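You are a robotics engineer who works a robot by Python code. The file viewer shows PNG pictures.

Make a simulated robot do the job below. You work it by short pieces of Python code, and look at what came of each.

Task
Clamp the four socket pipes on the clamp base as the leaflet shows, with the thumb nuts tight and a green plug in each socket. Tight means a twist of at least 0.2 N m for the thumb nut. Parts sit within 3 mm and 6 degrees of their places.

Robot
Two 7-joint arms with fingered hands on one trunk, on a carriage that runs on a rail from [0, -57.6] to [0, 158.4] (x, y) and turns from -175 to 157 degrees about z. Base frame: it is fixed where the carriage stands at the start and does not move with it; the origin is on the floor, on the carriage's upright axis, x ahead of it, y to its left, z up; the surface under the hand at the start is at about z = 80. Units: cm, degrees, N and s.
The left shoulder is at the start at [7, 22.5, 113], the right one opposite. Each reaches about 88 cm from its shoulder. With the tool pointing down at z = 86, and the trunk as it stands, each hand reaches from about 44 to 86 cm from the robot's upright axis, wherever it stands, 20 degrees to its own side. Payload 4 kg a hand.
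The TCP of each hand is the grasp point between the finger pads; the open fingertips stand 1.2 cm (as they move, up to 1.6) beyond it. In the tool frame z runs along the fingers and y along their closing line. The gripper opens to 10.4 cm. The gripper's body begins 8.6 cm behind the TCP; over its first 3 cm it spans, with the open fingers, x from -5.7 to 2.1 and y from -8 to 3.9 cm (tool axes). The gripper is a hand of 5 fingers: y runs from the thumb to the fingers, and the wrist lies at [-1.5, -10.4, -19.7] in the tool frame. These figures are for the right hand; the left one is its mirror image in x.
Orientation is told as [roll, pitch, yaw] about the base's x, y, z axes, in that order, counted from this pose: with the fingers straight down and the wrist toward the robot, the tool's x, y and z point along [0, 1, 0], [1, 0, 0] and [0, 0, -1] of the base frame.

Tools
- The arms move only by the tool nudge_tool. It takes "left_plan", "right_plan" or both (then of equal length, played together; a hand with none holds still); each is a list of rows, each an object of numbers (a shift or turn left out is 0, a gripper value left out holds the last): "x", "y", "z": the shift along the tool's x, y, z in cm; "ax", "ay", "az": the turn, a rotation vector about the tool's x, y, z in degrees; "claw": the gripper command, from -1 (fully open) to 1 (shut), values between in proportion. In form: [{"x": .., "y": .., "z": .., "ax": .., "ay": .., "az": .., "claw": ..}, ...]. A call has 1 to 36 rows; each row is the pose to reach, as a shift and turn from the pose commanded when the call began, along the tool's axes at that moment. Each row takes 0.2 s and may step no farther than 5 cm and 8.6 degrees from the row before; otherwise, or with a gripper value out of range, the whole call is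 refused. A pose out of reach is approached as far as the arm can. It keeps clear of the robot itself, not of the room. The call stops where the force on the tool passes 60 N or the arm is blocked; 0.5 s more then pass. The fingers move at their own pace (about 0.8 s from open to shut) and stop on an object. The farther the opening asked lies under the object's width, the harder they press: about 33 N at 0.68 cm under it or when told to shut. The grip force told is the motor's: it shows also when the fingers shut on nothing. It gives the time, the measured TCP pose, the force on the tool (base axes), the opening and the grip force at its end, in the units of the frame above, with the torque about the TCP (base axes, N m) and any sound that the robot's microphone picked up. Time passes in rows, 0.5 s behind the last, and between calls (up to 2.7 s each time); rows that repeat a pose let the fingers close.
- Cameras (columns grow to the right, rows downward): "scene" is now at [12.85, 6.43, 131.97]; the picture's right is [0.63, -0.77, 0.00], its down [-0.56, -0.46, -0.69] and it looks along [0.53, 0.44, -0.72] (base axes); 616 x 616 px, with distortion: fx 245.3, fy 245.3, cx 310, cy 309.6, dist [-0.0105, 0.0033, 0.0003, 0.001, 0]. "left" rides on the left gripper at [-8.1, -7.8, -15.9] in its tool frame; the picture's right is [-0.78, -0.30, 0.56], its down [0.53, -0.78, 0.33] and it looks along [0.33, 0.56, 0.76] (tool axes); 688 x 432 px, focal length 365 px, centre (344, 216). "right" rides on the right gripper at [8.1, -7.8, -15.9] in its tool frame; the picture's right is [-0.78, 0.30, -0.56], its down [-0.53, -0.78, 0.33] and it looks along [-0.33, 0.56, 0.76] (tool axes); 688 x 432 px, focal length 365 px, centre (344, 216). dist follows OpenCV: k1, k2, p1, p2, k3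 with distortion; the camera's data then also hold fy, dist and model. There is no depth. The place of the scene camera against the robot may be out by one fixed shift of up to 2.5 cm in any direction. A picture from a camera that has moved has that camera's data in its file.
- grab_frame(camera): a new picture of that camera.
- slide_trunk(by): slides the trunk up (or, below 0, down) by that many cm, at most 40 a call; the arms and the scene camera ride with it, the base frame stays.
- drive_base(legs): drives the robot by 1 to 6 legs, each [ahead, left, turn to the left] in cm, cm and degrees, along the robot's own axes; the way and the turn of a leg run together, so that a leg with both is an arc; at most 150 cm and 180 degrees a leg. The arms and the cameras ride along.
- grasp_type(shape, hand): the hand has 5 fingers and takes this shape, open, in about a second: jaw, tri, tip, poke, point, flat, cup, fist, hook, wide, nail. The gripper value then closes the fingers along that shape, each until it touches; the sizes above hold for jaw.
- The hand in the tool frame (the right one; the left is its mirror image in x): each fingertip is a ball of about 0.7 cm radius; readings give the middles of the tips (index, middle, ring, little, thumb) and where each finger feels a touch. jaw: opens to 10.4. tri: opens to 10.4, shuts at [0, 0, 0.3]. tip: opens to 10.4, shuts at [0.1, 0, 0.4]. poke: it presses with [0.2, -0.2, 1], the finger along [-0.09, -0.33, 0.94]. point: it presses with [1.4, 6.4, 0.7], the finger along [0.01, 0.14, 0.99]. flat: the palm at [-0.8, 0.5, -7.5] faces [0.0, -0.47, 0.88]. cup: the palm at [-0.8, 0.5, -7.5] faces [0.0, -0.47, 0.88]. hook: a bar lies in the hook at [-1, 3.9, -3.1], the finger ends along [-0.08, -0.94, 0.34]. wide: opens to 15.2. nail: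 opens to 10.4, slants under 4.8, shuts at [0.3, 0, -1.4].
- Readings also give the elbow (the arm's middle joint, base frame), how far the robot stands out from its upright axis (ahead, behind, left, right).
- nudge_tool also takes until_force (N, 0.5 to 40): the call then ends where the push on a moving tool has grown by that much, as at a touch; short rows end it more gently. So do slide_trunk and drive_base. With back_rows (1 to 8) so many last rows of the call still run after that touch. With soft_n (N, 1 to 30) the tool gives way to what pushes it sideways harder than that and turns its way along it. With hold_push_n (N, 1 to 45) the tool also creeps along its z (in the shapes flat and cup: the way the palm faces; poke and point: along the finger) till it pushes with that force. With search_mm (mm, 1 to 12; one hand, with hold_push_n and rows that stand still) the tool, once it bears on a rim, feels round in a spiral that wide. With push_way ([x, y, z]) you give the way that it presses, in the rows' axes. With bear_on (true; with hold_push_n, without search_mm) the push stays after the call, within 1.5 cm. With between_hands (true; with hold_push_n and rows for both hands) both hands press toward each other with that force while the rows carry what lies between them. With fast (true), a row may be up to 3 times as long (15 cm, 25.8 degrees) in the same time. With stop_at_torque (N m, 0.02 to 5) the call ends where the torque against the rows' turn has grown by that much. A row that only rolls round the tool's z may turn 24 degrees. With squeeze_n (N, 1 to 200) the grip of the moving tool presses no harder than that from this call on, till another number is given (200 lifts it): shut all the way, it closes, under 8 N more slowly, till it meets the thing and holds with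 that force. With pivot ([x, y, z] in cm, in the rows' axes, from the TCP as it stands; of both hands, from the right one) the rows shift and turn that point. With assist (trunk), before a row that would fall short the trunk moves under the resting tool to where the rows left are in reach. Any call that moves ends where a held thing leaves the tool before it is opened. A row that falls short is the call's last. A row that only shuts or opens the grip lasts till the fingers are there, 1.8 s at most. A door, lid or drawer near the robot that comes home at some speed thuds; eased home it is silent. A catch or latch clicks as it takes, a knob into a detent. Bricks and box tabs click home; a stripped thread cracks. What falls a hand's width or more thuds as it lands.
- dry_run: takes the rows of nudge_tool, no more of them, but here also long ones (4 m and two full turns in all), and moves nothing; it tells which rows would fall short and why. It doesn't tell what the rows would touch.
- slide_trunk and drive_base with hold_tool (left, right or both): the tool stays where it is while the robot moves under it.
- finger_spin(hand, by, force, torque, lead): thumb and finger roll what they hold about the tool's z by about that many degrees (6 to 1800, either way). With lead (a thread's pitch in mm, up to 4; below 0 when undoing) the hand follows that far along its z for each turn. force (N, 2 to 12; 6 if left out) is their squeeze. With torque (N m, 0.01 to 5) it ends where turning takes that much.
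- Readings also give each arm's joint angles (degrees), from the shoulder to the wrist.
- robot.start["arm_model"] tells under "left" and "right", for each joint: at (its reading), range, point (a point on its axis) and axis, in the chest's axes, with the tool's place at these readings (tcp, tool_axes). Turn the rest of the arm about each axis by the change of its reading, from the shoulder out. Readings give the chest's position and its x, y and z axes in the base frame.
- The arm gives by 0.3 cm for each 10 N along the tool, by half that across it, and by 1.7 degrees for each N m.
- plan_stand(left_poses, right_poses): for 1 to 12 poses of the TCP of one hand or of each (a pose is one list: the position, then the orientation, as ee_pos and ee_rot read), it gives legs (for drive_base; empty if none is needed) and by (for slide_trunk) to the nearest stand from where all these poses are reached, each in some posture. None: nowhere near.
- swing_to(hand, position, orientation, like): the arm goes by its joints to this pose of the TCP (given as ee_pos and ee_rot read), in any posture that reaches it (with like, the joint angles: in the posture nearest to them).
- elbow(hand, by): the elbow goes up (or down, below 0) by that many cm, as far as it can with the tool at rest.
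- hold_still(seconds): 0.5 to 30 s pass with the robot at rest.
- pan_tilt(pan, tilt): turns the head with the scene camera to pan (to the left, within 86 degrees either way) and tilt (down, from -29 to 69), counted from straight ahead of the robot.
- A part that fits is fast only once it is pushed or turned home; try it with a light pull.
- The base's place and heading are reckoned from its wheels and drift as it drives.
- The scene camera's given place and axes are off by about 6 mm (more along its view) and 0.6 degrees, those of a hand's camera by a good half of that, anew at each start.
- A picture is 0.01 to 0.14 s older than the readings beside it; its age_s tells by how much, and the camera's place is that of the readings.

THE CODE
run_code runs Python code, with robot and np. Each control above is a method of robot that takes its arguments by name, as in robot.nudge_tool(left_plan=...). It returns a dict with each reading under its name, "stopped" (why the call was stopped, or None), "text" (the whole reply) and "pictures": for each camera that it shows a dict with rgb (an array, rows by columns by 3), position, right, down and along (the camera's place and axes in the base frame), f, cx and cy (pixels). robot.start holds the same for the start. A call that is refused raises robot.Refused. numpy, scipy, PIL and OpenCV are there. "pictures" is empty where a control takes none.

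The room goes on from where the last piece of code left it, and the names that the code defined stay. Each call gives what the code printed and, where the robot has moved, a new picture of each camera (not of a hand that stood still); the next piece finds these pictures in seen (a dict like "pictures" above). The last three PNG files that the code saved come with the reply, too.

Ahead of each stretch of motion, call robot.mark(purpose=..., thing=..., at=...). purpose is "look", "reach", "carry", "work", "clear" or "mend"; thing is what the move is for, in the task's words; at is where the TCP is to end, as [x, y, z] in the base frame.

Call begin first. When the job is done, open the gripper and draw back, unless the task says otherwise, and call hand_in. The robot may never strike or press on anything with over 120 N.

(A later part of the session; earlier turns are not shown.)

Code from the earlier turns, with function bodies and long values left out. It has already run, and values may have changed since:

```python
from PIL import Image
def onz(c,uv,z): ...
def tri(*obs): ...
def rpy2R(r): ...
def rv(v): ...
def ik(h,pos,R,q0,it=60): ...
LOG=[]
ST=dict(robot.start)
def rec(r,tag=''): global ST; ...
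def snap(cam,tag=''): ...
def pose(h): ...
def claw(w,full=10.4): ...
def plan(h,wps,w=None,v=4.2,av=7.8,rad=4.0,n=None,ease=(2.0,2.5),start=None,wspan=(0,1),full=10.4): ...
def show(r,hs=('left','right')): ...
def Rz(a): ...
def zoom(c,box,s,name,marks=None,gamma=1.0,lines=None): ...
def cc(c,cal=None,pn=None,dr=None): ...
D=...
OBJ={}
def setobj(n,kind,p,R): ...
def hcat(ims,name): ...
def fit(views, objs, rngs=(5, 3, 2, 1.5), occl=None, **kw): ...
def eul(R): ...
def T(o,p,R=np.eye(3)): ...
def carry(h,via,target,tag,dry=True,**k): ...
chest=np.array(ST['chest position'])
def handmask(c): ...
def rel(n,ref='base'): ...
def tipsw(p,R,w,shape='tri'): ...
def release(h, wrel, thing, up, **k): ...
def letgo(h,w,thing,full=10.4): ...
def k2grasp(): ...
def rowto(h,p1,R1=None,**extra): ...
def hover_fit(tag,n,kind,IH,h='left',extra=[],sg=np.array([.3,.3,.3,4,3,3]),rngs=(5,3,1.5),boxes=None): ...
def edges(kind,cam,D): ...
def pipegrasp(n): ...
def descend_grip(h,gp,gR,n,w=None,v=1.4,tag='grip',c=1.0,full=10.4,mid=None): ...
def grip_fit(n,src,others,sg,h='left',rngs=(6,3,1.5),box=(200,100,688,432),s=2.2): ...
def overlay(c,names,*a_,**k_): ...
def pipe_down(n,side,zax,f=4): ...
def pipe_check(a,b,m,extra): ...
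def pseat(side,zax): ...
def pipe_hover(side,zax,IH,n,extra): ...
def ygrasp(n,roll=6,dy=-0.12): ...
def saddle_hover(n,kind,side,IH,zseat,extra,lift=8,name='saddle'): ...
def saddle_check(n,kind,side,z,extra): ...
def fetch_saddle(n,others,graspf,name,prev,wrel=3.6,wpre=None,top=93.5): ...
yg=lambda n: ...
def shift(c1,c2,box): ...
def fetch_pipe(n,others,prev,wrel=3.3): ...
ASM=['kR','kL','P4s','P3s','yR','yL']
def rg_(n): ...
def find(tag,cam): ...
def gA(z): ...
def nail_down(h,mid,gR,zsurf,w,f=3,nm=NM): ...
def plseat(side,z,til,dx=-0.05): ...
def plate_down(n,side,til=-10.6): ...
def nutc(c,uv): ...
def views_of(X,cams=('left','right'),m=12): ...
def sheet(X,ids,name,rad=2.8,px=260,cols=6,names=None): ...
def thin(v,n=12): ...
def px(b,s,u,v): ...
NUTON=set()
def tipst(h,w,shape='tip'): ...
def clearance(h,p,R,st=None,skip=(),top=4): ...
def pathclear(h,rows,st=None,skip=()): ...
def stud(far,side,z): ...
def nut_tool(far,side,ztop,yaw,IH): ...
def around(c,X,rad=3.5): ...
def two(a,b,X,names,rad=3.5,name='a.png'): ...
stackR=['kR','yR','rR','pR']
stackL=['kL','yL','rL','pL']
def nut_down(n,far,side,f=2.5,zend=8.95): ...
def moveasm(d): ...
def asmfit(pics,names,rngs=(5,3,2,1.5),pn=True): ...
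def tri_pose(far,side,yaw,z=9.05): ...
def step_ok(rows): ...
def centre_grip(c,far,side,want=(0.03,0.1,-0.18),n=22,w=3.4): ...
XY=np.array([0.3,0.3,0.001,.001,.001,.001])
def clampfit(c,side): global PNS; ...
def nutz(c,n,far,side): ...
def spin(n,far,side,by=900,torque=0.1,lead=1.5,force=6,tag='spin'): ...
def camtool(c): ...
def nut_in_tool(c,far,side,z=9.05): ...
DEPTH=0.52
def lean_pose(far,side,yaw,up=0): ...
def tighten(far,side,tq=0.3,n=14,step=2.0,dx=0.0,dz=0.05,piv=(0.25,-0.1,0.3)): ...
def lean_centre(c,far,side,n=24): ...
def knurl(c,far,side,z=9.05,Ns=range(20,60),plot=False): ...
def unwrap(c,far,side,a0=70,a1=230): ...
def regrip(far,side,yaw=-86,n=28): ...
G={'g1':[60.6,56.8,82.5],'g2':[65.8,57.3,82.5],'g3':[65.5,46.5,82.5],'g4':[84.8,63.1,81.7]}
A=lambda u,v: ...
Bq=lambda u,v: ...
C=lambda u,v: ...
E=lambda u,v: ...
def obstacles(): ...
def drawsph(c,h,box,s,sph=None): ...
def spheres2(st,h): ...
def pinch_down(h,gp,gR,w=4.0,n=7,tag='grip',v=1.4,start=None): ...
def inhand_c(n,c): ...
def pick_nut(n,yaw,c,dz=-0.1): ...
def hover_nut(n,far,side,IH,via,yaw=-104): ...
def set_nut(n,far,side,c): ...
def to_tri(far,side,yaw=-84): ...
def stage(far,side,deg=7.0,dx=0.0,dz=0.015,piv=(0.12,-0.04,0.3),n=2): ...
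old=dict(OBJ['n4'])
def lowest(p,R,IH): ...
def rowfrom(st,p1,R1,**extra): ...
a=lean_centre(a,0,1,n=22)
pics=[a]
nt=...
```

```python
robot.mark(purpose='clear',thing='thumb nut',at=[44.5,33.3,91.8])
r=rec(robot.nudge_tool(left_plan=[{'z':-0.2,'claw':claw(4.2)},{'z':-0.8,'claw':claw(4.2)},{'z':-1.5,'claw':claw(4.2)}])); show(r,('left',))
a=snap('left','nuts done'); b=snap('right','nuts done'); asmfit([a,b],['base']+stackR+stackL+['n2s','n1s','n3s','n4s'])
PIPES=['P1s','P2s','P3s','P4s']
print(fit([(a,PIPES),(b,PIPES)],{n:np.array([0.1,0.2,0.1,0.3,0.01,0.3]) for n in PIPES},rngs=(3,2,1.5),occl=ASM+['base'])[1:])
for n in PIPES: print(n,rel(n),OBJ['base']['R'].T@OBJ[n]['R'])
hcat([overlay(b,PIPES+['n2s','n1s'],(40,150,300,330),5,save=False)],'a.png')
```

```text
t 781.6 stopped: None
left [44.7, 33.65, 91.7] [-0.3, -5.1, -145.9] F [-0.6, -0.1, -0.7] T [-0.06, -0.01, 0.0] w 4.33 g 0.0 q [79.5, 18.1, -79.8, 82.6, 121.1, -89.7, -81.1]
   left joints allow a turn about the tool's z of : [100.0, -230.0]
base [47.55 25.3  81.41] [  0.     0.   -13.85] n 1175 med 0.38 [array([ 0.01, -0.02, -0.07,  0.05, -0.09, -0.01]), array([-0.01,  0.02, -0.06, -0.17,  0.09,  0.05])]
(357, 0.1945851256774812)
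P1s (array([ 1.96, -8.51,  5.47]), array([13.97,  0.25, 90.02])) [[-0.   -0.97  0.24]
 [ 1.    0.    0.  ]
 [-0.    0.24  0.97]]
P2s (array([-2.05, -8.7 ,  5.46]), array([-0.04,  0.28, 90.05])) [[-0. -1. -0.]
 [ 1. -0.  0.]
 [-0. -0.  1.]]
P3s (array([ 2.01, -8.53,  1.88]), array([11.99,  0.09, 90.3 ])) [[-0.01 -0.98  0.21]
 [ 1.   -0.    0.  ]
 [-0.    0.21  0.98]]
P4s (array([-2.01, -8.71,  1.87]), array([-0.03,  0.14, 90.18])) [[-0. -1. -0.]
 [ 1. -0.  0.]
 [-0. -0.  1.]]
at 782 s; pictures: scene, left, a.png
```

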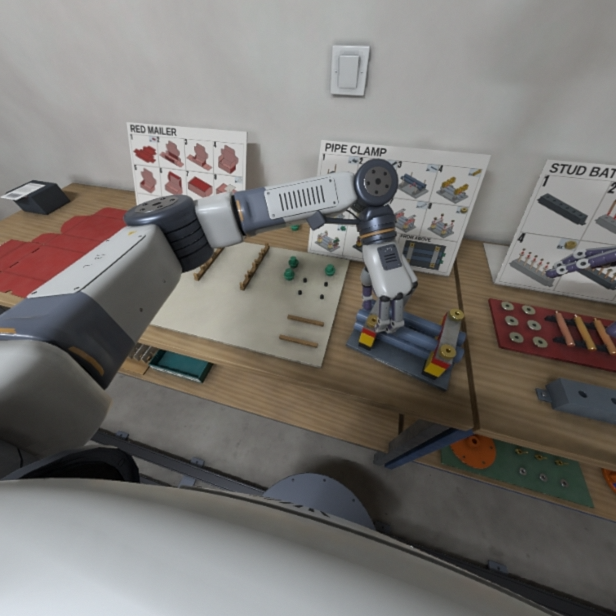

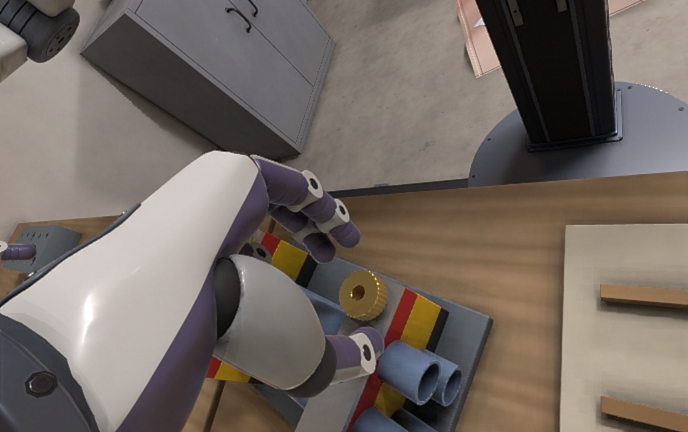

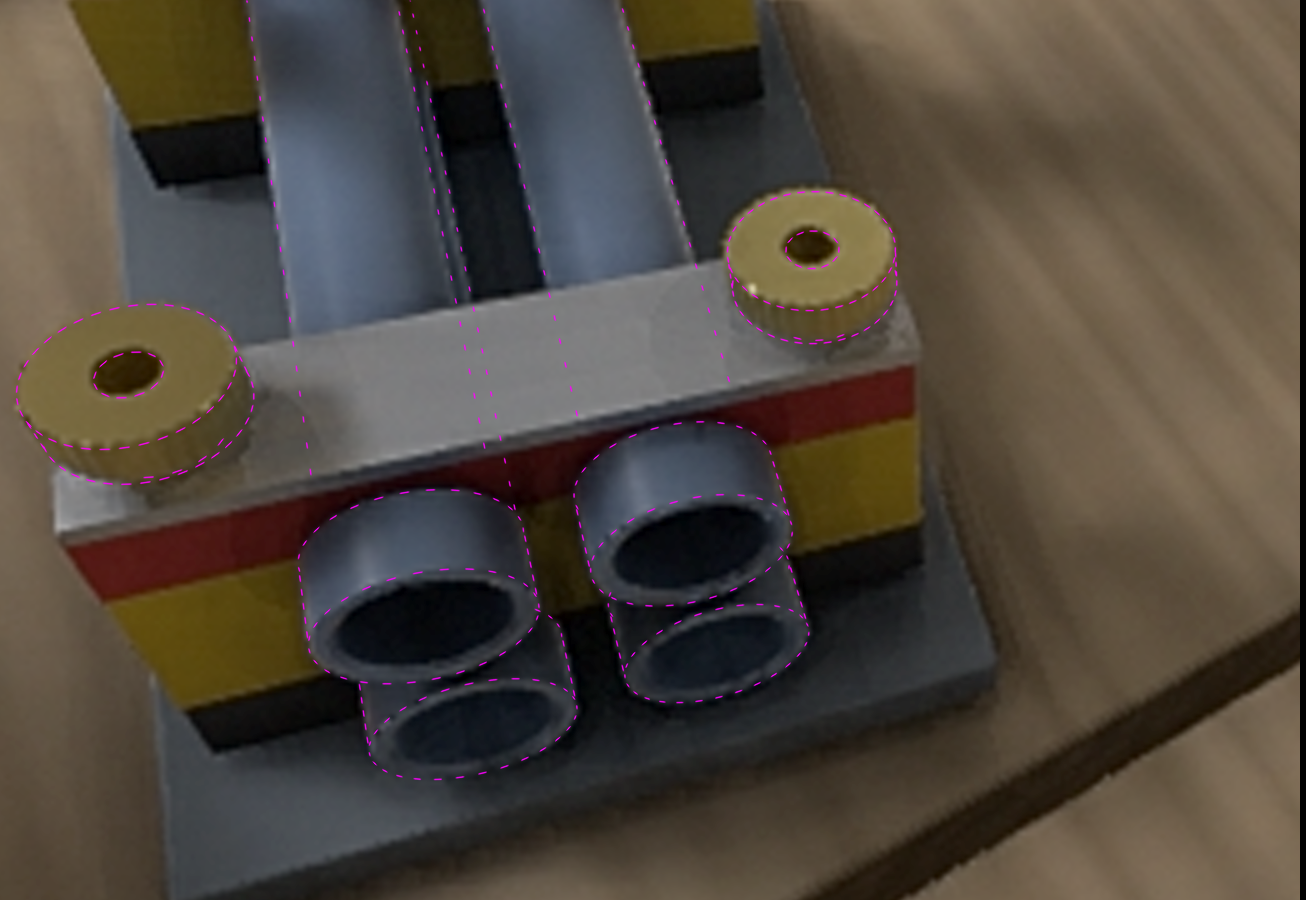

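```python
_obs1=obstacles
def obstacles():
    O=_obs1()
    O.append(('mailer',np.array([81,96,93.]),np.array([0.2,18,15.]),rv([0,30,0])))
    O.append(('kit',np.array([55,-12,82.]),np.array([20,17,2.]),np.eye(3)))
    for n in PLUGIN: o=OBJ[n]; O.append((n+'k',T(o,[0,0,0.8])[0],np.array([0.85,0.85,0.8]),o['R']))
    return O
PLUGIN=[]
def knobpt(n): return T(OBJ[n],[0,0,1.12])[0]
q0=[70,30,-80,60,70,-50,10]
for yaw in(0,-20,-40,-60):
  for tx,ty in((0,0),(-15,0),(-25,0),(-15,20),(0,25),(-15,30),(0,40)):
    R=rpy2R([0,0,yaw])@rv([tx,0,0])@rv([0,-ty,0]); gp=knobpt('g4')-R@[0,-0.05,0.33]; q,e,m=ik('left',gp-chest,R,q0)
    if e<0.2: print(yaw,tx,ty,np.round(R[:,2],2),np.round(q),round(m),clearance('left',gp,R,tipst('left',3.2),skip=('g4','g4k'),top=2))
```

```text
0 -15 0 [ 0.26  0.   -0.97] [ 71.  19. -63.  29.  53. -32.  14.] 27 [(1.05, 'table', [-0.0, -2.4, 0.3]), (4.88, 'leaflet', [-0.8, -5.0, -11.0])]
0 -25 0 [ 0.42  0.   -0.91] [ 65.  25. -64.  42.  34. -25.  34.] 40 [(0.68, 'table', [-0.0, -2.4, 0.3]), (5.0, 'leaflet', [-0.7, -4.7, -9.2])]
-20 -25 0 [ 0.4  -0.14 -0.91] [ 66.  18. -36.  23.  83. -32. -51.] 21 [(0.68, 'table', [-0.0, -2.4, 0.3]), (5.75, 'rack', [-0.7, -4.7, -9.2])]
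at 782 s; pictures: none, as the robot has not moved
```

```python
for yaw in(45,30,15,0,-15,-30,-45,-60):
  for ty in(-45,-35,-25,25,35,45):
    R=rpy2R([0,0,yaw])@rv([0,ty,0]); gp=knobpt('g4')-R@[0,-0.05,0.33]; q,e,m=ik('left',gp-chest,R,q0)
    if e<0.2: print(yaw,ty,np.round(R[:,2],2),np.round(q),round(m),clearance('left',gp,R,tipst('left',3.2),skip=('g4','g4k'),top=2))
```

```text
45 -45 [ 0.5  -0.5  -0.71] [ 62.  24. -54.  41.  37. -31.  81.] 39 [(1.68, 'table', [-0.0, -2.4, 0.3]), (4.39, 'rack', [4.2, -1.4, -11.6])]
45 -35 [ 0.41 -0.41 -0.82] [ 68.  21. -60.  35.  39. -39.  78.] 33 [(1.67, 'table', [-0.0, -2.4, 0.3]), (5.04, 'leaflet', [-8.1, -7.8, -15.9])]
45 -25 [ 0.3  -0.3  -0.91] [ 73.  14. -63.  23.  42. -44.  70.] 21 [(1.67, 'table', [-0.0, -2.4, 0.3]), (2.35, 'leaflet', [-8.1, -7.8, -15.9])]
30 -45 [ 0.35 -0.61 -0.71] [ 66.  20. -46.  23.  76. -30.  26.] 21 [(1.68, 'table', [-0.0, -2.4, 0.3]), (3.8, 'mailer', [4.2, -1.4, -11.6])]
30 -35 [ 0.29 -0.5  -0.82] [ 71.  18. -55.  21.  68. -34.  35.] 19 [(1.67, 'table', [-0.0, -2.4, 0.3]), (4.78, 'mailer', [4.2, -1.4, -11.6])]
30 -25 [ 0.21 -0.37 -0.91] [ 77.  11. -66.   7.  71. -36.  32.] 5 [(1.67, 'table', [-0.0, -2.4, 0.3]), (4.09, 'leaflet', [-8.1, -7.8, -15.9])]
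-30 35 [ 0.29  0.5  -0.82] [ 74.  11. -68.  22.  46. -36. -21.] 20 [(0.31, 'leaflet', [-0.8, -0.9, -10.9]), (1.62, 'table', [-0.0, -2.4, 0.3])]
-30 45 [ 0.35  0.61 -0.71] [ 71.  14. -70.  32.  26. -38.  -6.] 30 [(-0.68, 'leaflet', [-0.8, -0.9, -10.9]), (1.61, 'table', [-0.0, -2.4, 0.3])]
-45 35 [ 0.41  0.41 -0.82] [ 73.  16. -63.  25.  64. -35. -50.] 23 [(1.45, 'leaflet', [-0.8, -0.9, -10.9]), (1.62, 'table', [-0.0, -2.4, 0.3])]
-45 45 [ 0.5   0.5  -0.71] [ 69.  20. -68.  38.  44. -30. -31.] 36 [(0.46, 'leaflet', [-0.8, -0.9, -10.9]), (1.61, 'table', [-0.0, -2.4, 0.3])]
-60 35 [ 0.5   0.29 -0.82] [ 76.  11. -48.   7.  83. -40. -96.] 5 [(1.62, 'table', [-0.0, -2.4, 0.3]), (2.3, 'leaflet', [-1.0, 2.2, -8.1])]
-60 45 [ 0.61  0.35 -0.71] [ 67.  22. -60.  36.  74. -30. -74.] 34 [(1.61, 'table', [-0.0, -2.4, 0.3]), (1.78, 'leaflet', [-1.0, 2.2, -8.1])]
at 782 s; pictures: none, as the robot has not moved
```

```python
qr=np.array(ST['right_joint angles']); print(qr,ST['right_ee_pos'])
BY=eul(OBJ['base']['R'])[2]
def sock(n,out=0.0): return T(OBJ[n],[-D['KL']-out,0,0])[0]
def Rins(al): return Rz(BY)@rpy2R([90-al,0,0])
def Rpick(al,yaw): return rpy2R([-al,0,yaw])
print('insert')
for al in(20,25,30,35,40,45):
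    for n in('P4s','P3s','P2s','P1s'):
        R=Rins(al); gp=sock(n,1.12)-R@[0,-0.05,0.33]; q,e,m=ik('right',gp-chest,R,qr)
        if n in('P3s','P2s'): print(al,n,np.round(q),round(e,1),round(m),clearance('right',gp,R,tipst('right',2.6),skip=('sockets','pipes'),top=3))
print('pick')
setobj('g4b','plug',[66,35,81.55],np.eye(3))
for n,al in(('g1',38),('g2',38),('g3',25),('g4b',25)):
    for yaw in(0,20,40,60,80,100):
        R=Rpick(al,yaw); gp=knobpt(n)-R@[0,-0.05,0.33]; q,e,m=ik('right',gp-chest,R,qr)
        print(n,yaw,np.round(q),round(e,1),round(m),clearance('right',gp,R,tipst('right',3.2),skip=(n,n+'k','mat','table')+(('g1','g1k') if n=='g2' else ()),top=2))
```

```text
[ 44.9  75.3 -33.5  97.7 115.9 -66.4 -14.3] [51.02, 1.96, 99.12]
insert
20 P3s [-17.  53.  -7. 116.  96. -17.  26.] 0.0 28 [(-3.13, 'kit', [-4.6, 1.4, -9.1]), (-0.14, 'table', [-4.3, 2.1, -5.1]), (1.05, 'base', [0.0, -2.0, 0.3])]
20 P2s [-20.  79. -20. 127.  96.  10.  39.] 0.0 17 [(0.19, 'kit', [-4.6, 1.4, -9.1]), (2.06, 'stack-1', [0.0, -2.0, 0.3]), (2.8, 'nut', [0.0, -2.0, 0.3])]
25 P3s [ 18.  78. -57. 119. 107.   9.  29.] 0.0 25 [(-2.49, 'kit', [-4.6, 1.4, -9.1]), (0.44, 'table', [-4.3, 2.1, -5.1]), (1.05, 'base', [0.0, -2.0, 0.3])]
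25 P2s [ 23.  87. -65. 129. 116.  15.  23.] 0.0 15 [(0.97, 'kit', [-4.5, 2.2, -7.2]), (2.05, 'stack-1', [0.0, -2.0, 0.3]), (2.8, 'nut', [0.0, -2.0, 0.3])]
30 P3s [ 51.  80. -91. 121. 128.  13.  10.] 0.0 23 [(-1.57, 'kit', [-4.6, 2.2, -8.3]), (1.04, 'table', [-4.3, 2.1, -5.1]), (1.05, 'base', [0.0, -2.0, 0.3])]
30 P2s [ 32.  87. -71. 131. 141.  15.  -4.] 0.0 13 [(1.69, 'kit', [-4.5, 2.2, -7.2]), (2.05, 'stack-1', [0.0, -2.0, 0.3]), (2.79, 'nut', [0.0, -2.0, 0.3])]
35 P3s [ -9.  67. -18. 123.  45. -19.  79.] 0.0 21 [(-1.22, 'kit', [-4.5, 2.2, -7.2]), (1.05, 'base', [0.0, -2.0, 0.3]), (1.64, 'table', [-4.3, 2.1, -5.1])]
35 P2s [ 51.  88. -88. 134. 164.  17. -28.] 0.3 0 [(2.04, 'stack-1', [0.0, -2.0, 0.3]), (2.29, 'kit', [-4.4, 2.1, -6.2]), (2.79, 'nut', [0.0, -2.0, 0.3])]
40 P3s [ -3.  70. -24. 125.  36. -24.  88.] 0.0 19 [(-0.46, 'kit', [-4.5, 2.2, -7.2]), (1.05, 'base', [0.0, -2.0, 0.3]), (1.87, 'stack-1', [0.0, -2.0, 0.3])]
40 P2s [ -2.  85. -30. 135.  13. -22. 121.] 0.0 9 [(2.04, 'stack-1', [0.0, -2.0, 0.3]), (2.78, 'nut', [0.0, -2.0, 0.3]), (2.88, 'kit', [-4.3, 2.1, -5.1])]
45 P3s [  4.  72. -30. 127.  34. -30.  91.] 0.0 17 [(0.09, 'kit', [-4.4, 2.1, -6.2]), (1.05, 'base', [0.0, -2.0, 0.3]), (1.86, 'stack-1', [0.0, -2.0, 0.3])]
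45 P2s [  8.  84. -37. 137.  21. -29. 112.] 0.0 7 [(2.03, 'stack-1', [0.0, -2.0, 0.3]), (2.78, 'nut', [0.0, -2.0, 0.3]), (3.39, 'kit', [-4.3, 2.1, -5.1])]
pick
g1 0 [ 71. -23. -83.  22.  18. -99.  51.] 25.5 0 [(-0.13, 'g2k', [0.3, 3.7, -1.4]), (0.55, 'g2', [0.1, 3.0, -0.4])]
g1 20 [ 70. -23. -86.  32.  17. -85.  40.] 16.6 0 [(0.65, 'g2k', [0.1, 3.4, -0.8]), (0.77, 'g2', [0.1, 3.0, -0.4])]
g1 40 [ 68. -23. -86.  51.  16. -76.  29.] 1.5 0 [(1.34, 'g2', [0.1, 2.6, -0.0]), (1.78, 'g2k', [0.1, 3.0, -0.4])]
g1 60 [ 66. -14. -84.  65.  19. -65.  14.] 0.0 9 [(1.35, 'peg', [0.0, -2.4, 0.3]), (2.03, 'g2', [0.1, 2.2, 0.4])]
g1 80 [ 65.  -6. -80.  72.  29. -52.  -8.] 0.0 17 [(0.99, 'peg', [0.0, -2.4, 0.3]), (2.76, 'peg', [0.0, -2.9, -1.2])]
g1 100 [ 65.  -2. -77.  70.  53. -43. -42.] 0.0 21 [(0.97, 'peg', [0.0, -2.4, 0.3]), (2.87, 'g2', [0.0, -2.4, 0.3])]
g2 0 [ 74. -23. -81.   2.  17. -85.  47.] 35.7 0 [(3.97, 'peg', [0.0, -2.4, 0.3]), (4.99, 'leaflet', [0.1, 3.4, -0.8])]
g2 20 [ 72. -23. -82.  23.  15. -81.  36.] 21.2 0 [(3.38, 'peg', [0.0, -2.4, 0.3]), (4.8, 'rack', [0.8, 3.4, -5.8])]
g2 40 [ 71. -23. -84.  32.  19. -65.  24.] 10.0 0 [(3.08, 'peg', [0.0, -2.6, -0.5]), (4.3, 'rack', [0.6, 4.3, -2.6])]
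g2 60 [ 69. -18. -82.  49.  23. -55.   8.] 0.0 5 [(2.92, 'peg', [0.0, -2.9, -1.2]), (3.95, 'rack', [0.6, 4.3, -2.6])]
g2 80 [ 68. -10. -80.  56.  37. -44. -17.] 0.0 13 [(3.11, 'peg', [-0.0, -3.2, -2.0]), (4.16, 'rack', [0.6, 4.3, -2.6])]
g2 100 [ 68.  -7. -76.  53.  66. -39. -57.] 0.0 16 [(3.57, 'peg', [0.1, -3.4, -3.2]), (4.89, 'rack', [0.6, 4.3, -2.6])]
g3 0 [ 75. -21. -86.  38.  30. -86.  55.] 0.0 2 [(1.05, 'peg', [0.0, -2.4, 0.3]), (4.68, 'peg', [0.1, -3.4, -3.2])]
g3 20 [ 73. -10. -85.  57.  29. -79.  44.] 0.0 13 [(1.19, 'peg', [0.0, -2.4, 0.3]), (5.3, 'peg', [-0.0, -3.2, -2.0])]
g3 40 [ 70.  -2. -81.  68.  29. -69.  26.] 0.0 21 [(1.71, 'peg', [0.0, -2.4, 0.3]), (5.19, 'g2', [0.6, 4.3, -2.6])]
g3 60 [ 68.   3. -76.  72.  38. -59.   3.] 0.0 26 [(2.43, 'peg', [0.0, -2.4, 0.3]), (4.68, 'g2k', [0.6, 4.3, -2.6])]
g3 80 [ 66.   6. -72.  70.  56. -52. -27.] 0.0 29 [(3.17, 'peg', [0.0, -2.4, 0.3]), (3.71, 'peg', [0.4, 4.0, -2.0])]
g3 100 [ 66.   6. -67.  63.  77. -55. -62.] 0.0 29 [(2.98, 'peg', [0.1, 2.2, 0.4]), (3.09, 'peg', [0.4, 4.0, -2.0])]
g4b 0 [ 75.   1. -88.  64.  32. -89.  58.] 0.0 24 [(3.7, 'leaflet', [0.6, 4.3, -2.6]), (5.84, 'base', [0.0, -2.9, -1.2])]
g4b 20 [ 70.   8. -81.  76.  27. -80.  41.] 0.0 31 [(4.17, 'leaflet', [0.1, 3.4, -0.8]), (4.75, 'pipes', [0.7, -4.7, -9.2])]
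g4b 40 [ 65.  15. -74.  82.  29. -69.  20.] 0.0 38 [(3.1, 'nut', [0.8, -5.0, -11.0]), (3.37, 'stack1', [0.7, -4.7, -9.2])]
g4b 60 [ 62.  19. -69.  83.  40. -59.  -6.] 0.0 42 [(1.67, 'nut', [0.8, -5.0, -11.0]), (2.41, 'stack1', [0.8, -5.0, -11.0])]
g4b 80 [ 61.  21. -64.  79.  60. -54. -38.] 0.0 44 [(1.35, 'nut', [8.1, -7.8, -15.9]), (2.36, 'stack1', [8.1, -7.8, -15.9])]
g4b 100 [ 61.  19. -60.  70.  80. -60. -71.] 0.0 42 [(3.32, 'nut', [8.1, -7.8, -15.9]), (3.83, 'pipes', [8.1, -7.8, -15.9])]
at 782 s; pictures: none, as the robot has not moved
```

```python
c1=cc(find('hover n1','left')); c2=cc(find('hover n2','left'))
print('block tab',tri((c1,[371,110]),(c2,[329,156]))[0],'block corners',tri((c1,[362,90]),(c2,[321,130]))[0],tri((c1,[340,112]),(c2,[302,147]))[0],'tray corner',onz(c1,np.array([331,218.]),80.8),onz(cc(LOG[164]),np.array([313,250.]),80.8))
hcat([zoom(find('hover n1','left'),(150,0,450,250),2.6,None),zoom(find('hover n2','left'),(130,20,430,270),2.6,None)],'a.png')
for n,p_ in(('g3',None),('g4b',[69,51,82.4]),('g4b',[67,38,81.55]),('g4b',[68,32,81.55]),('g4b',[54,59,82.4])):
    if p_: setobj('g4b','plug',p_,np.eye(3))
    for yaw in(20,40,60,80,100):
        R=Rpick(40,yaw); gp=knobpt(n)-R@[0,-0.05,0.33]; q,e,m=ik('right',gp-chest,R,qr)
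        print(n,p_,yaw,round(e,1),round(m),clearance('right',gp,R,tipst('right',3.2),skip=(n,n+'k','mat','table','g1','g1k','g2','g2k')+(('g3','g3k') if n!='g3' else ()),top=2))
```

```text
block tab [41.67 -2.62 79.73] block corners [40.6  -6.3  79.76] [44.03 -8.03 78.59] tray corner [52.14  4.32 80.8 ] [52.34  4.22 80.8 ]
g3 None 20 0.0 5 [(1.18, 'peg', [0.0, -2.4, 0.3]), (4.57, 'peg', [0.3, -3.7, -4.3])]
g3 None 40 0.0 16 [(1.56, 'peg', [0.0, -2.6, -0.5]), (4.52, 'peg', [0.3, -3.7, -4.3])]
g3 None 60 0.0 25 [(2.23, 'peg', [0.0, -2.6, -0.5]), (3.99, 'peg', [0.7, 3.9, -4.2])]
g3 None 80 0.0 31 [(1.6, 'pipes', [8.1, -7.8, -15.9]), (2.95, 'peg', [0.6, 4.3, -2.6])]
g3 None 100 0.0 34 [(0.13, 'pipes', [8.1, -7.8, -15.9]), (0.37, 'stack1', [8.1, -7.8, -15.9])]
g4b [69, 51, 82.4] 20 17.7 0 [(2.0, 'leaflet', [0.1, 3.4, -0.8]), (4.03, 'peg', [0.1, -3.4, -3.2])]
g4b [69, 51, 82.4] 40 0.0 3 [(2.71, 'leaflet', [0.1, 3.4, -0.8]), (4.0, 'peg', [0.3, -3.7, -4.3])]
g4b [69, 51, 82.4] 60 0.0 14 [(3.34, 'leaflet', [0.1, 2.2, 0.4]), (4.5, 'peg', [0.3, -3.7, -4.3])]
g4b [69, 51, 82.4] 80 0.0 21 [(3.99, 'leaflet', [0.1, 2.2, 0.4]), (4.55, 'peg', [0.4, -4.0, -5.5])]
g4b [69, 51, 82.4] 100 0.0 23 [(1.94, 'pipes', [8.1, -7.8, -15.9]), (3.92, 'leaflet', [0.0, -2.4, 0.3])]
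g4b [67, 38, 81.55] 20 0.0 19 [(3.28, 'leaflet', [0.1, 3.4, -0.8]), (5.25, 'peg', [8.1, -7.8, -15.9])]
g4b [67, 38, 81.55] 40 0.0 28 [(4.0, 'leaflet', [0.1, 3.4, -0.8]), (4.01, 'pipes', [0.8, -5.0, -11.0])]
g4b [67, 38, 81.55] 60 0.0 36 [(-0.19, 'pipes', [8.1, -7.8, -15.9]), (3.3, 'stack1', [8.1, -7.8, -15.9])]
g4b [67, 38, 81.55] 80 0.0 41 [(-1.72, 'stack1', [8.1, -7.8, -15.9]), (-0.72, 'pipes', [8.1, -7.8, -15.9])]
g4b [67, 38, 81.55] 100 0.0 42 [(-0.66, 'pipes', [8.1, -7.8, -15.9]), (-0.01, 'nut', [8.1, -7.8, -15.9])]
g4b [68, 32, 81.55] 20 0.0 28 [(2.42, 'leaflet', [0.1, 3.4, -0.8]), (4.93, 'pipes', [0.8, -5.0, -11.0])]
g4b [68, 32, 81.55] 40 0.0 37 [(0.37, 'pipes', [8.1, -7.8, -15.9]), (2.17, 'nut', [0.8, -5.0, -11.0])]
g4b [68, 32, 81.55] 60 0.0 43 [(-1.7, 'stack1', [8.1, -7.8, -15.9]), (-0.72, 'pipes', [8.1, -7.8, -15.9])]
g4b [68, 32, 81.55] 80 0.0 48 [(-0.72, 'pipes', [8.1, -7.8, -15.9]), (0.63, 'stack1', [8.1, -7.8, -15.9])]
g4b [68, 32, 81.55] 100 0.0 48 [(0.74, 'nut', [8.1, -7.8, -15.9]), (0.76, 'stack-1', [8.1, -7.8, -15.9])]
g4b [54, 59, 82.4] 20 16.8 0 [(3.31, 'rack', [0.7, 3.9, -4.2]), (5.31, 'peg', [0.0, -2.4, 0.3])]
g4b [54, 59, 82.4] 40 4.1 0 [(2.69, 'rack', [0.6, 4.3, -2.6]), (4.53, 'peg', [0.0, -2.4, 0.3])]
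g4b [54, 59, 82.4] 60 0.0 7 [(2.39, 'rack', [0.6, 4.3, -2.6]), (3.78, 'peg', [0.0, -2.4, 0.3])]
g4b [54, 59, 82.4] 80 0.0 16 [(2.59, 'rack', [0.6, 4.3, -2.6]), (3.2, 'peg', [0.0, -2.4, 0.3])]
g4b [54, 59, 82.4] 100 0.0 21 [(2.91, 'peg', [0.0, -2.6, -0.5]), (3.4, 'rack', [0.4, 4.0, -2.0])]
at 782 s; pictures: a.png
```

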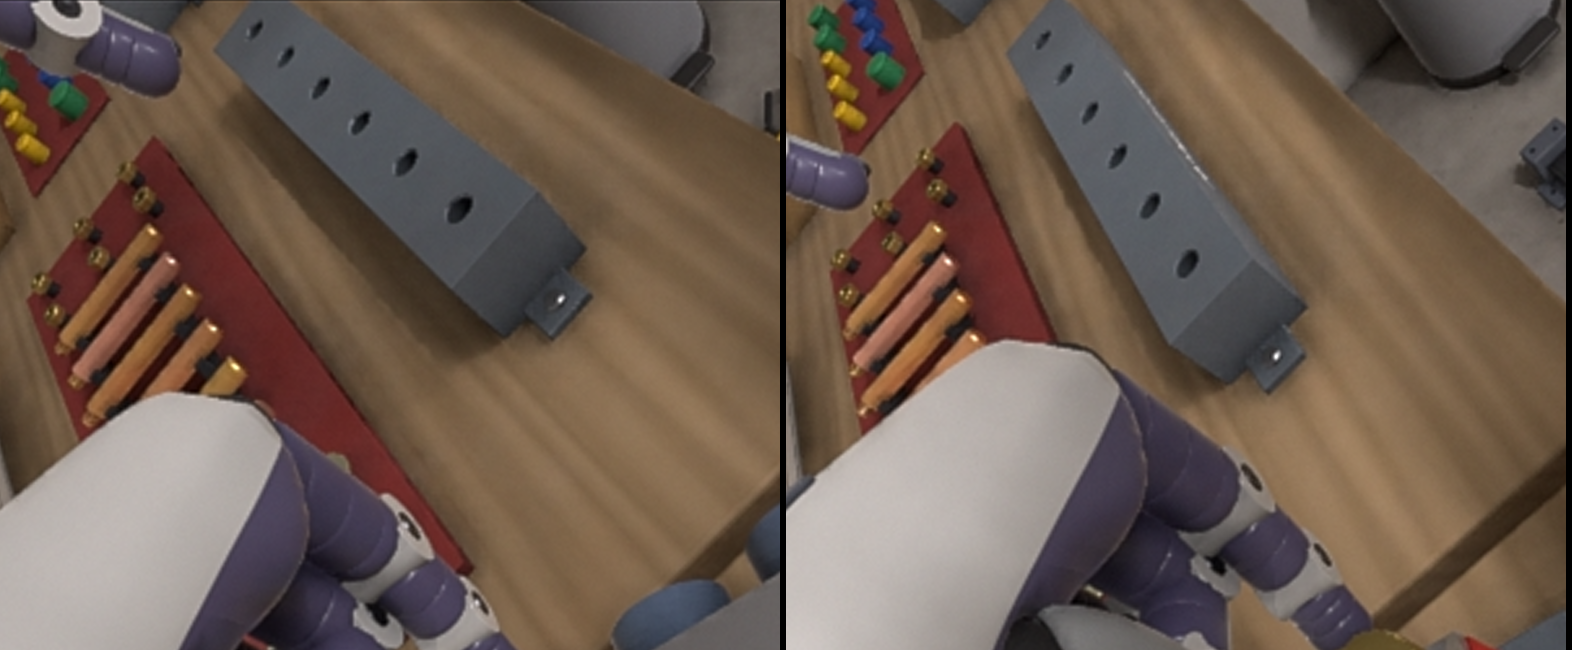

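```python
def obstacles():
    O=_obs1()
    O.append(('mailer',np.array([81,96,93.]),np.array([0.2,18,15.]),rv([0,30,0])))
    O.append(('block',np.array([41.5,-16,82.4]),np.array([3.8,13,2.5]),np.eye(3))); O.append(('tray',np.array([60,-9,81.]),np.array([8,13.4,1.3]),np.eye(3)))
    for n in PLUGIN: o=OBJ[n]; O.append((n+'k',T(o,[0,0,0.8])[0],np.array([0.85,0.85,0.8]),o['R']))
    return O
LOOSE=['g1','g2','g3','g4']
RG=rpy2R([0,0,42])@rv([0,-35,0]); gp=knobpt('g4')-RG@[0,-0.05,0.33]; hv=gp-RG[:,2]*4+[0,0,1.5]
for yaw in(0,15,30,42):
    R=rpy2R([0,0,yaw])@rv([0,-35,0]); q_=np.array([67.5,37.5,82.67])-R@[0,-0.05,0.33]; print(yaw,clearance('left',q_,R,tipst('left',3.2),skip=('table',),top=2),np.round(ik('left',q_-chest,R,[70,20,-70,60,50,-50,50])[0]))
p0,R0_=pose('left')
wps=[(p0+[0.5,1,4],R0_),([56,48,97],rpy2R([0,0,-75])@rv([0,-10,0])),([70,63,94],rpy2R([0,0,-5])@rv([0,-25,0])),(hv,RG)]
rows=plan('left',wps); pc=pathclear('left',rows[1:]); print(len(rows),pc); t=robot.dry_run(left_plan=rows+[rowto('left',gp,RG)])['text']; print(t[:300]); print(clearance('left',hv,RG,tipst('left',10.4)))
assert t.startswith('every') and pc[0][0]>1.5
robot.mark(purpose='reach',thing='green plug',at=[float(x) for x in gp])
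r=rec(robot.nudge_tool(left_plan=rows),'to g4'); show(r,('left',))
r=rec(robot.grasp_type(shape='tip',hand='left'))
a=snap('left','pre g4'); old=OBJ['g4']['p'].copy()
print(fit([(a,['g4'])],{'g4':XY},rngs=(6,4,3,2,1.5))[1:], OBJ['g4']['p'],OBJ['g4']['p']-old)
overlay(a,['g4'],(280,200,500,380),5)
```

```text
0 [(1.07, 'g3k', [4.0, -1.0, -6.0]), (1.51, 'g3', [4.1, 0.1, -5.1])] [ 55.  27. -61.  81.  50. -46.  59.]
15 [(0.7, 'g3k', [4.2, 0.8, -5.1]), (1.06, 'g3', [4.2, 1.4, -5.1])] [ 51.  24. -58.  87.  29. -56.  82.]
30 [(0.13, 'g3k', [4.3, 2.1, -5.1]), (0.83, 'g3', [4.3, 2.1, -5.1])] [ 46.  18. -53.  89.  13. -69.  96.]
42 [(0.51, 'g3k', [4.4, 2.1, -6.2]), (1.0, 'g3', [4.3, 2.1, -5.1])] [ 43.  12. -49.  88.   1. -78. 102.]
28 [(4.04, 'mailer', 26, [4.6, 2.2, -8.3]), (4.06, 'nut', 0, [-0.9, 2.8, 0.4]), (4.1, 'g4k', 26, [0.9, 2.9, 0.4]), (4.89, 'g4', 26, [0.9, 2.9, 0.4])]
left hand would fall short: row 27 (row 27: the arm is stretched; short by 1.5 cm and 314.0 degrees; another posture of the arm reaches the last pose; with assist the robot looks for a place from which the rows are in reach)
left fingertips at the last pose, as now bent (base frame): [[87.8, 64.2, 8
[(4.04, 'mailer', [4.6, 2.2, -8.3]), (4.77, 'leaflet', [-0.0, -6.2, -0.5]), (5.79, 'g4k', [-0.0, -6.0, 0.3]), (6.07, 'wall', [-0.1, 6.3, -0.8])]
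Traceback (most recent call last):
  File "code178", line 14, in <module>
    assert t.startswith('every') and pc[0][0]>1.5
           ^^^^^^^^^^^^^^^^^^^^^^^^^^^^^^^^^^^^^^
AssertionError
at 782 s; pictures: scene
```

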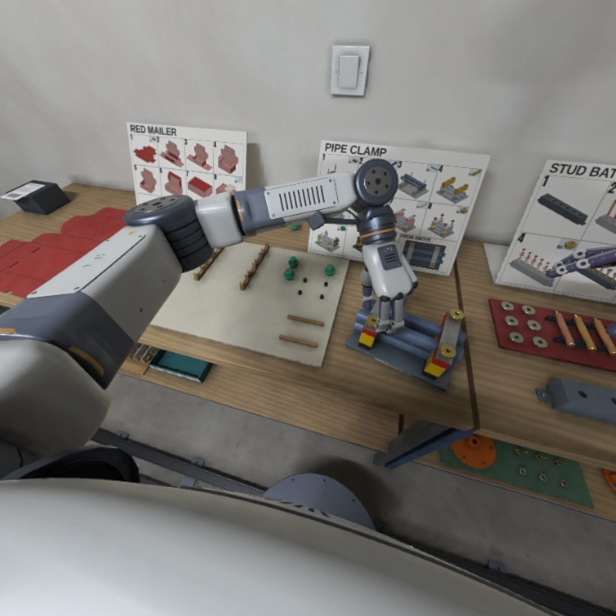

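```python
def unwraprows(rows):
    prev=np.zeros(3)
    for r in rows:
        a_=np.array([r.get(k,0) for k in('ax','ay','az')]); n_=np.linalg.norm(a_)
        if n_>90:
            b_=a_*(1-360/n_)
            if np.linalg.norm(b_-prev)<np.linalg.norm(a_-prev): a_=b_; r.update(ax=float(a_[0]),ay=float(a_[1]),az=float(a_[2]))
        prev=a_
    return rows
rows=unwraprows(plan('left',wps)); t=robot.dry_run(left_plan=unwraprows([dict(x) for x in rows]+[rowto('left',gp,RG)]))['text']; print(t[:300])
for yaw in(0,15,30):
    R=rpy2R([0,0,yaw])@rv([0,-35,0]); q_=np.array([67.5,34,82.67])-R@[0,-0.05,0.33]; print(yaw,clearance('left',q_,R,tipst('left',3.2),skip=('table',),top=2))
assert t.startswith('every')
robot.mark(purpose='reach',thing='green plug',at=[float(x) for x in gp])
r=rec(robot.nudge_tool(left_plan=rows),'to g4'); show(r,('left',))
r=rec(robot.grasp_type(shape='tip',hand='left'))
a=snap('left','pre g4'); old=OBJ['g4']['p'].copy()
print(fit([(a,['g4'])],{'g4':XY},rngs=(6,4,3,2,1.5))[1:], OBJ['g4']['p'],OBJ['g4']['p']-old)
overlay(a,['g4'],(280,200,500,380),5)
```

```text
every row is in reach
left fingertips at the last pose, as now bent (base frame): [[87.8, 64.2, 83.0], [86.9, 65.4, 82.1], [81.1, 66.7, 86.1], [80.1, 67.4, 85.9], [82.9, 61.0, 82.5]]
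0 [(2.54, 'leaflet', [-0.1, 3.4, -0.8]), (2.81, 'mat', [4.3, 2.1, -5.1])]
15 [(2.63, 'g3k', [4.6, 1.4, -9.1]), (2.72, 'mat', [4.3, 2.1, -5.1])]
30 [(2.76, 'mat', [4.3, 2.1, -5.1]), (2.82, 'g3k', [4.6, 2.2, -8.3])]
t 787.7 stopped: None
left [83.51, 64.96, 87.67] [-35.2, 0.3, 41.8] F [-0.2, 0.2, 1.1] T [0.01, -0.01, -0.03] w 4.37 g 0.0 q [85.1, 31.1, -101.4, 47.0, 68.4, -32.9, 87.0]
   left joints allow a turn about the tool's z of : [20.0, -40.0]
(97, 0.48303825830186087) [85.12 63.18 81.55] [-0.04  0.07 -0.  ]
at 789 s; pictures: scene, left, a.png
```

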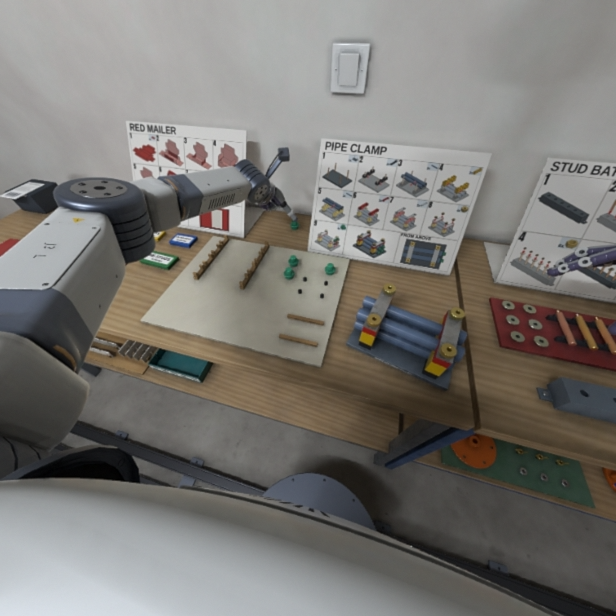

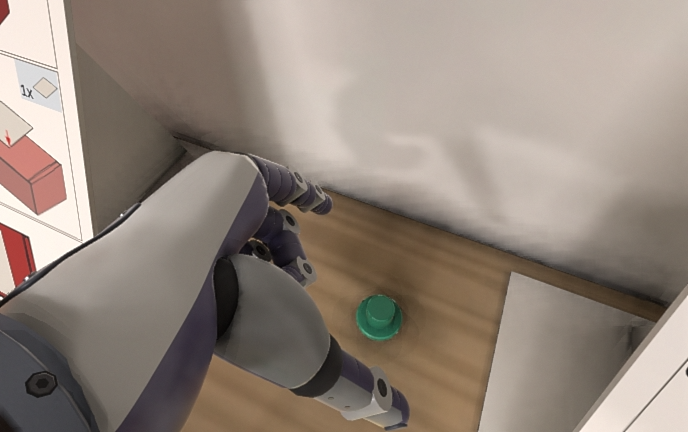

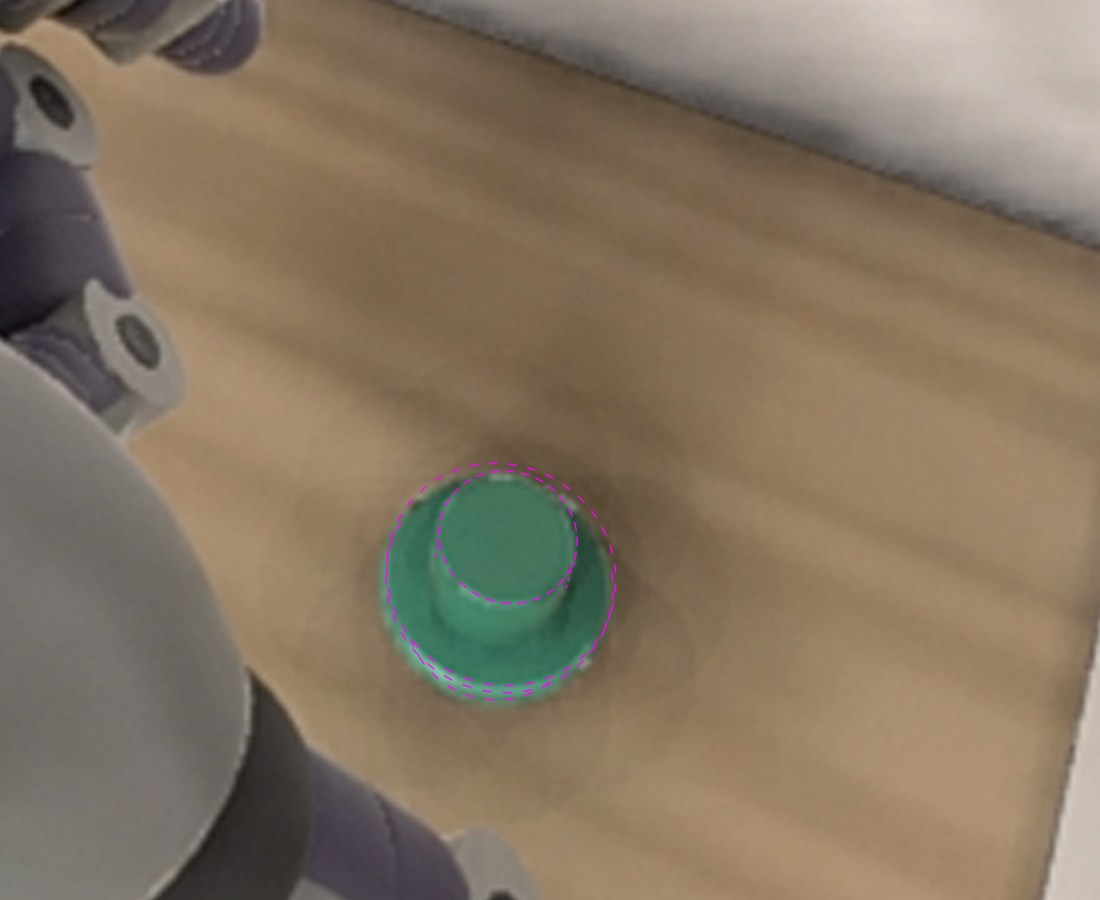

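```python
D.update(fH=0.36,kH=1.38,gH=1.22)
for n in G: OBJ[n]['p'][2]=82.27 if n!='g4' else 81.42
def knobpt(n): return T(OBJ[n],[0,0,1.24])[0]
print(fit([(a,['g4'])],{'g4':XY},rngs=(4,3,2,1.5))[1:], OBJ['g4']['p'])
gp=knobpt('g4')-RG@[0,-0.07,0.33]
pinch_down('left',gp,RG,w=3.2,n=7,tag='grip g4',start=camtool(a))
a=snap('left','grip g4'); OBJ['g4g']=dict(OBJ['g4']); fit([(a,['g4g'])],{'g4g':XY},rngs=(5,4,3,2,1.5)); IH=inhand_c('g4g',a); print(IH[0],IH[1][:,2],OBJ['g4g']['p']-OBJ['g4']['p'])
overlay(a,['g4g'],(280,220,440,380),5)
```

```text
(99, 0.5946196801617983) [85.09 63.2  81.42]
8 rows t 793.5 stopped: None
left [84.99, 63.38, 82.81] [-35.2, -0.1, 42.1] F [0.4, -0.5, -0.4] T [0.01, 0.0, -0.01] w 1.5 g 6.6 q [79.3, 23.9, -99.5, 35.5, 69.2, -28.3, 83.7]
   left_mean force : [-0.1, -0.22, -0.04]
   left_touch : [[-0.03, 0.71, 0.41], None, None, None, [-0.17, -1.0, 0.28]]
   right_mean force : [-0.19, 0.07, -0.02]
   left joints allow a turn about the tool's z of : [20.0, -20.0]
[[-0.12, 1.2, 0.38], [0.82, -0.42, -4.93], [2.47, -0.74, -5.76], [3.61, -0.84, -6.39], [0.01, -1.54, 0.27]]
[ 0.82 -0.03  1.32] [-0.58  0.   -0.82] [-0.13  0.01  0.  ]
at 793 s; pictures: scene, left, a.png
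```

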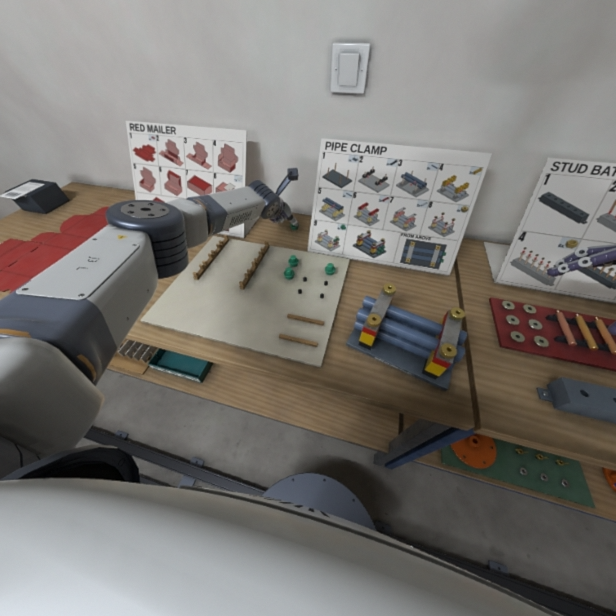

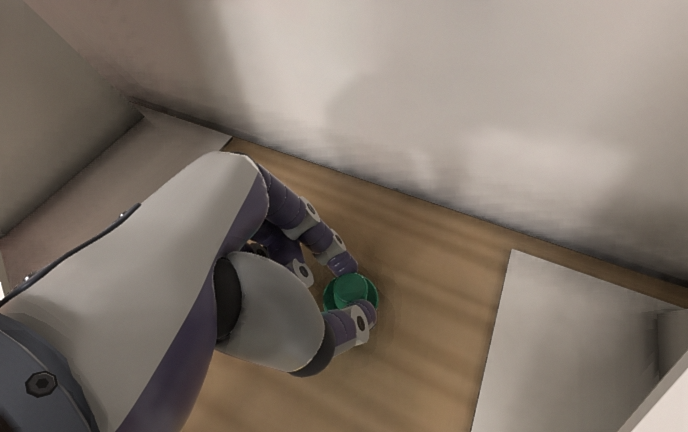

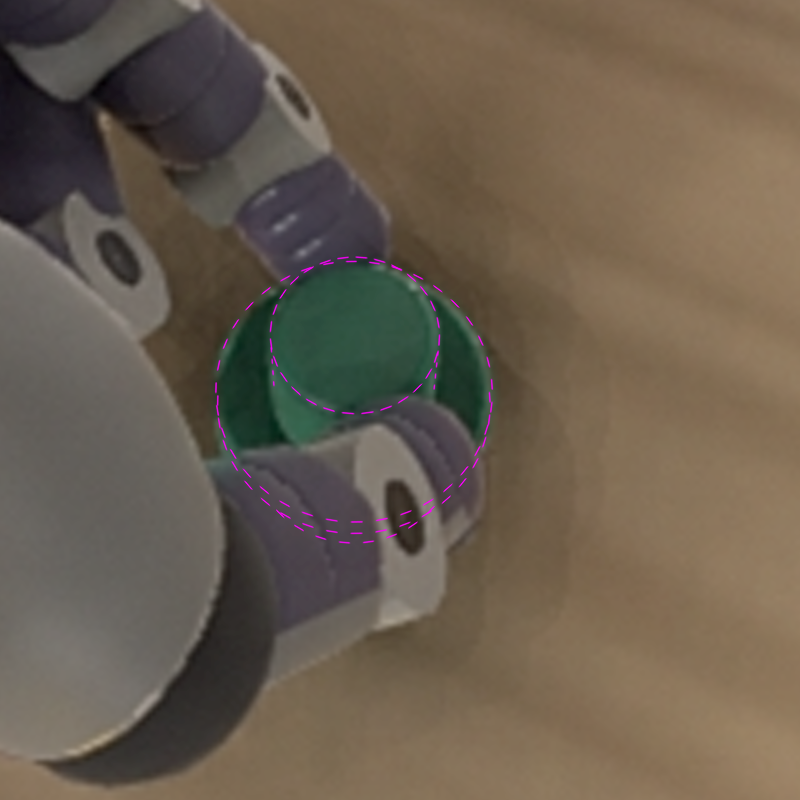

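```python
LOOSE.remove('g4'); RS=rpy2R([0,0,12])@rv([0,-35,0]); tp=np.array([67.5,34,81.42])-RS@IH[0]
p0,R0_=pose('left')
wps=[(p0+[-1.5,0.8,5],R0_),([70,63,90],rpy2R([0,0,30])@rv([0,-35,0])),([66.5,42,89.5],RS),(tp+[0,0.3,3],RS),(tp+[0,0,0.5],RS)]
rows=plan('left',wps,v=3.8,rad=5); pc=pathclear('left',rows[1:],skip=('table',)); print(len(rows),pc); assert pc[0][0]>1.5
robot.mark(purpose='carry',thing='green plug',at=[float(x) for x in tp])
carry('left',wps[:-1],wps[-1],'set g4',v=3.8,rad=5)
p,R=pose('left'); r=rec(robot.nudge_tool(left_plan=[rowto('left',p+[0,0,-0.15*k]) for k in range(1,8)],until_force=2)); show(r,('left',))
a=snap('left','set g4'); b=snap('right','set g4'); p,R=camtool(a); setobj('g4','plug',p+R@IH[0],R@IH[1]); print(OBJ['g4']['p'],OBJ['g4']['R'][:,2])
two(a,b,OBJ['g4']['p'],['g4'],rad=4)
```

```text
15 [(3.27, 'mat', 13, [4.3, 2.1, -5.1]), (3.31, 'g3k', 13, [4.6, 1.4, -9.1]), (3.67, 'leaflet', 13, [-0.1, 2.6, -0.7]), (3.83, 'g3', 13, [4.4, 2.1, -6.2])]
15 rows t 796.9 stopped: None
left [67.47, 34.17, 83.43] [-34.8, 0.2, 12.1] F [-0.2, 0.4, -0.5] T [-0.02, -0.01, 0.01] w 1.38 g 6.6 q [80.7, 24.4, -101.2, 83.9, 39.5, -40.1, 110.7]
   left_touch : [[0.04, 0.76, 0.33], None, None, None, [-0.09, -1.0, 0.26]]
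   left joints allow a turn about the tool's z of : [120.0, -110.0]
t 798.9 stopped: stopped in row 7 (left hand): the force on the tool changed by as much as was asked; the commanded pose now lies on the row's line, as far along as the tool got
left [67.55, 33.98, 82.81] [-34.8, 0.2, 12.2] F [-0.4, -0.1, 0.9] T [-0.02, 0.02, -0.01] w 1.38 g 6.2 q [79.9, 24.2, -100.9, 83.4, 38.8, -39.9, 110.8]
   left_touch : [[-0.02, 0.75, 0.38], None, None, None, [-0.1, -1.0, 0.28]]
   left joints allow a turn about the tool's z of : [120.0, -110.0]
   stopped in row 7 (left hand) : the force on the tool changed by as much as was asked; the commanded pose now lies on the row's line, as far along as the tool got
[67.44 33.76 81.31] [ 0.   -0.01  1.  ]
at 799 s; pictures: scene, left, a.png
```

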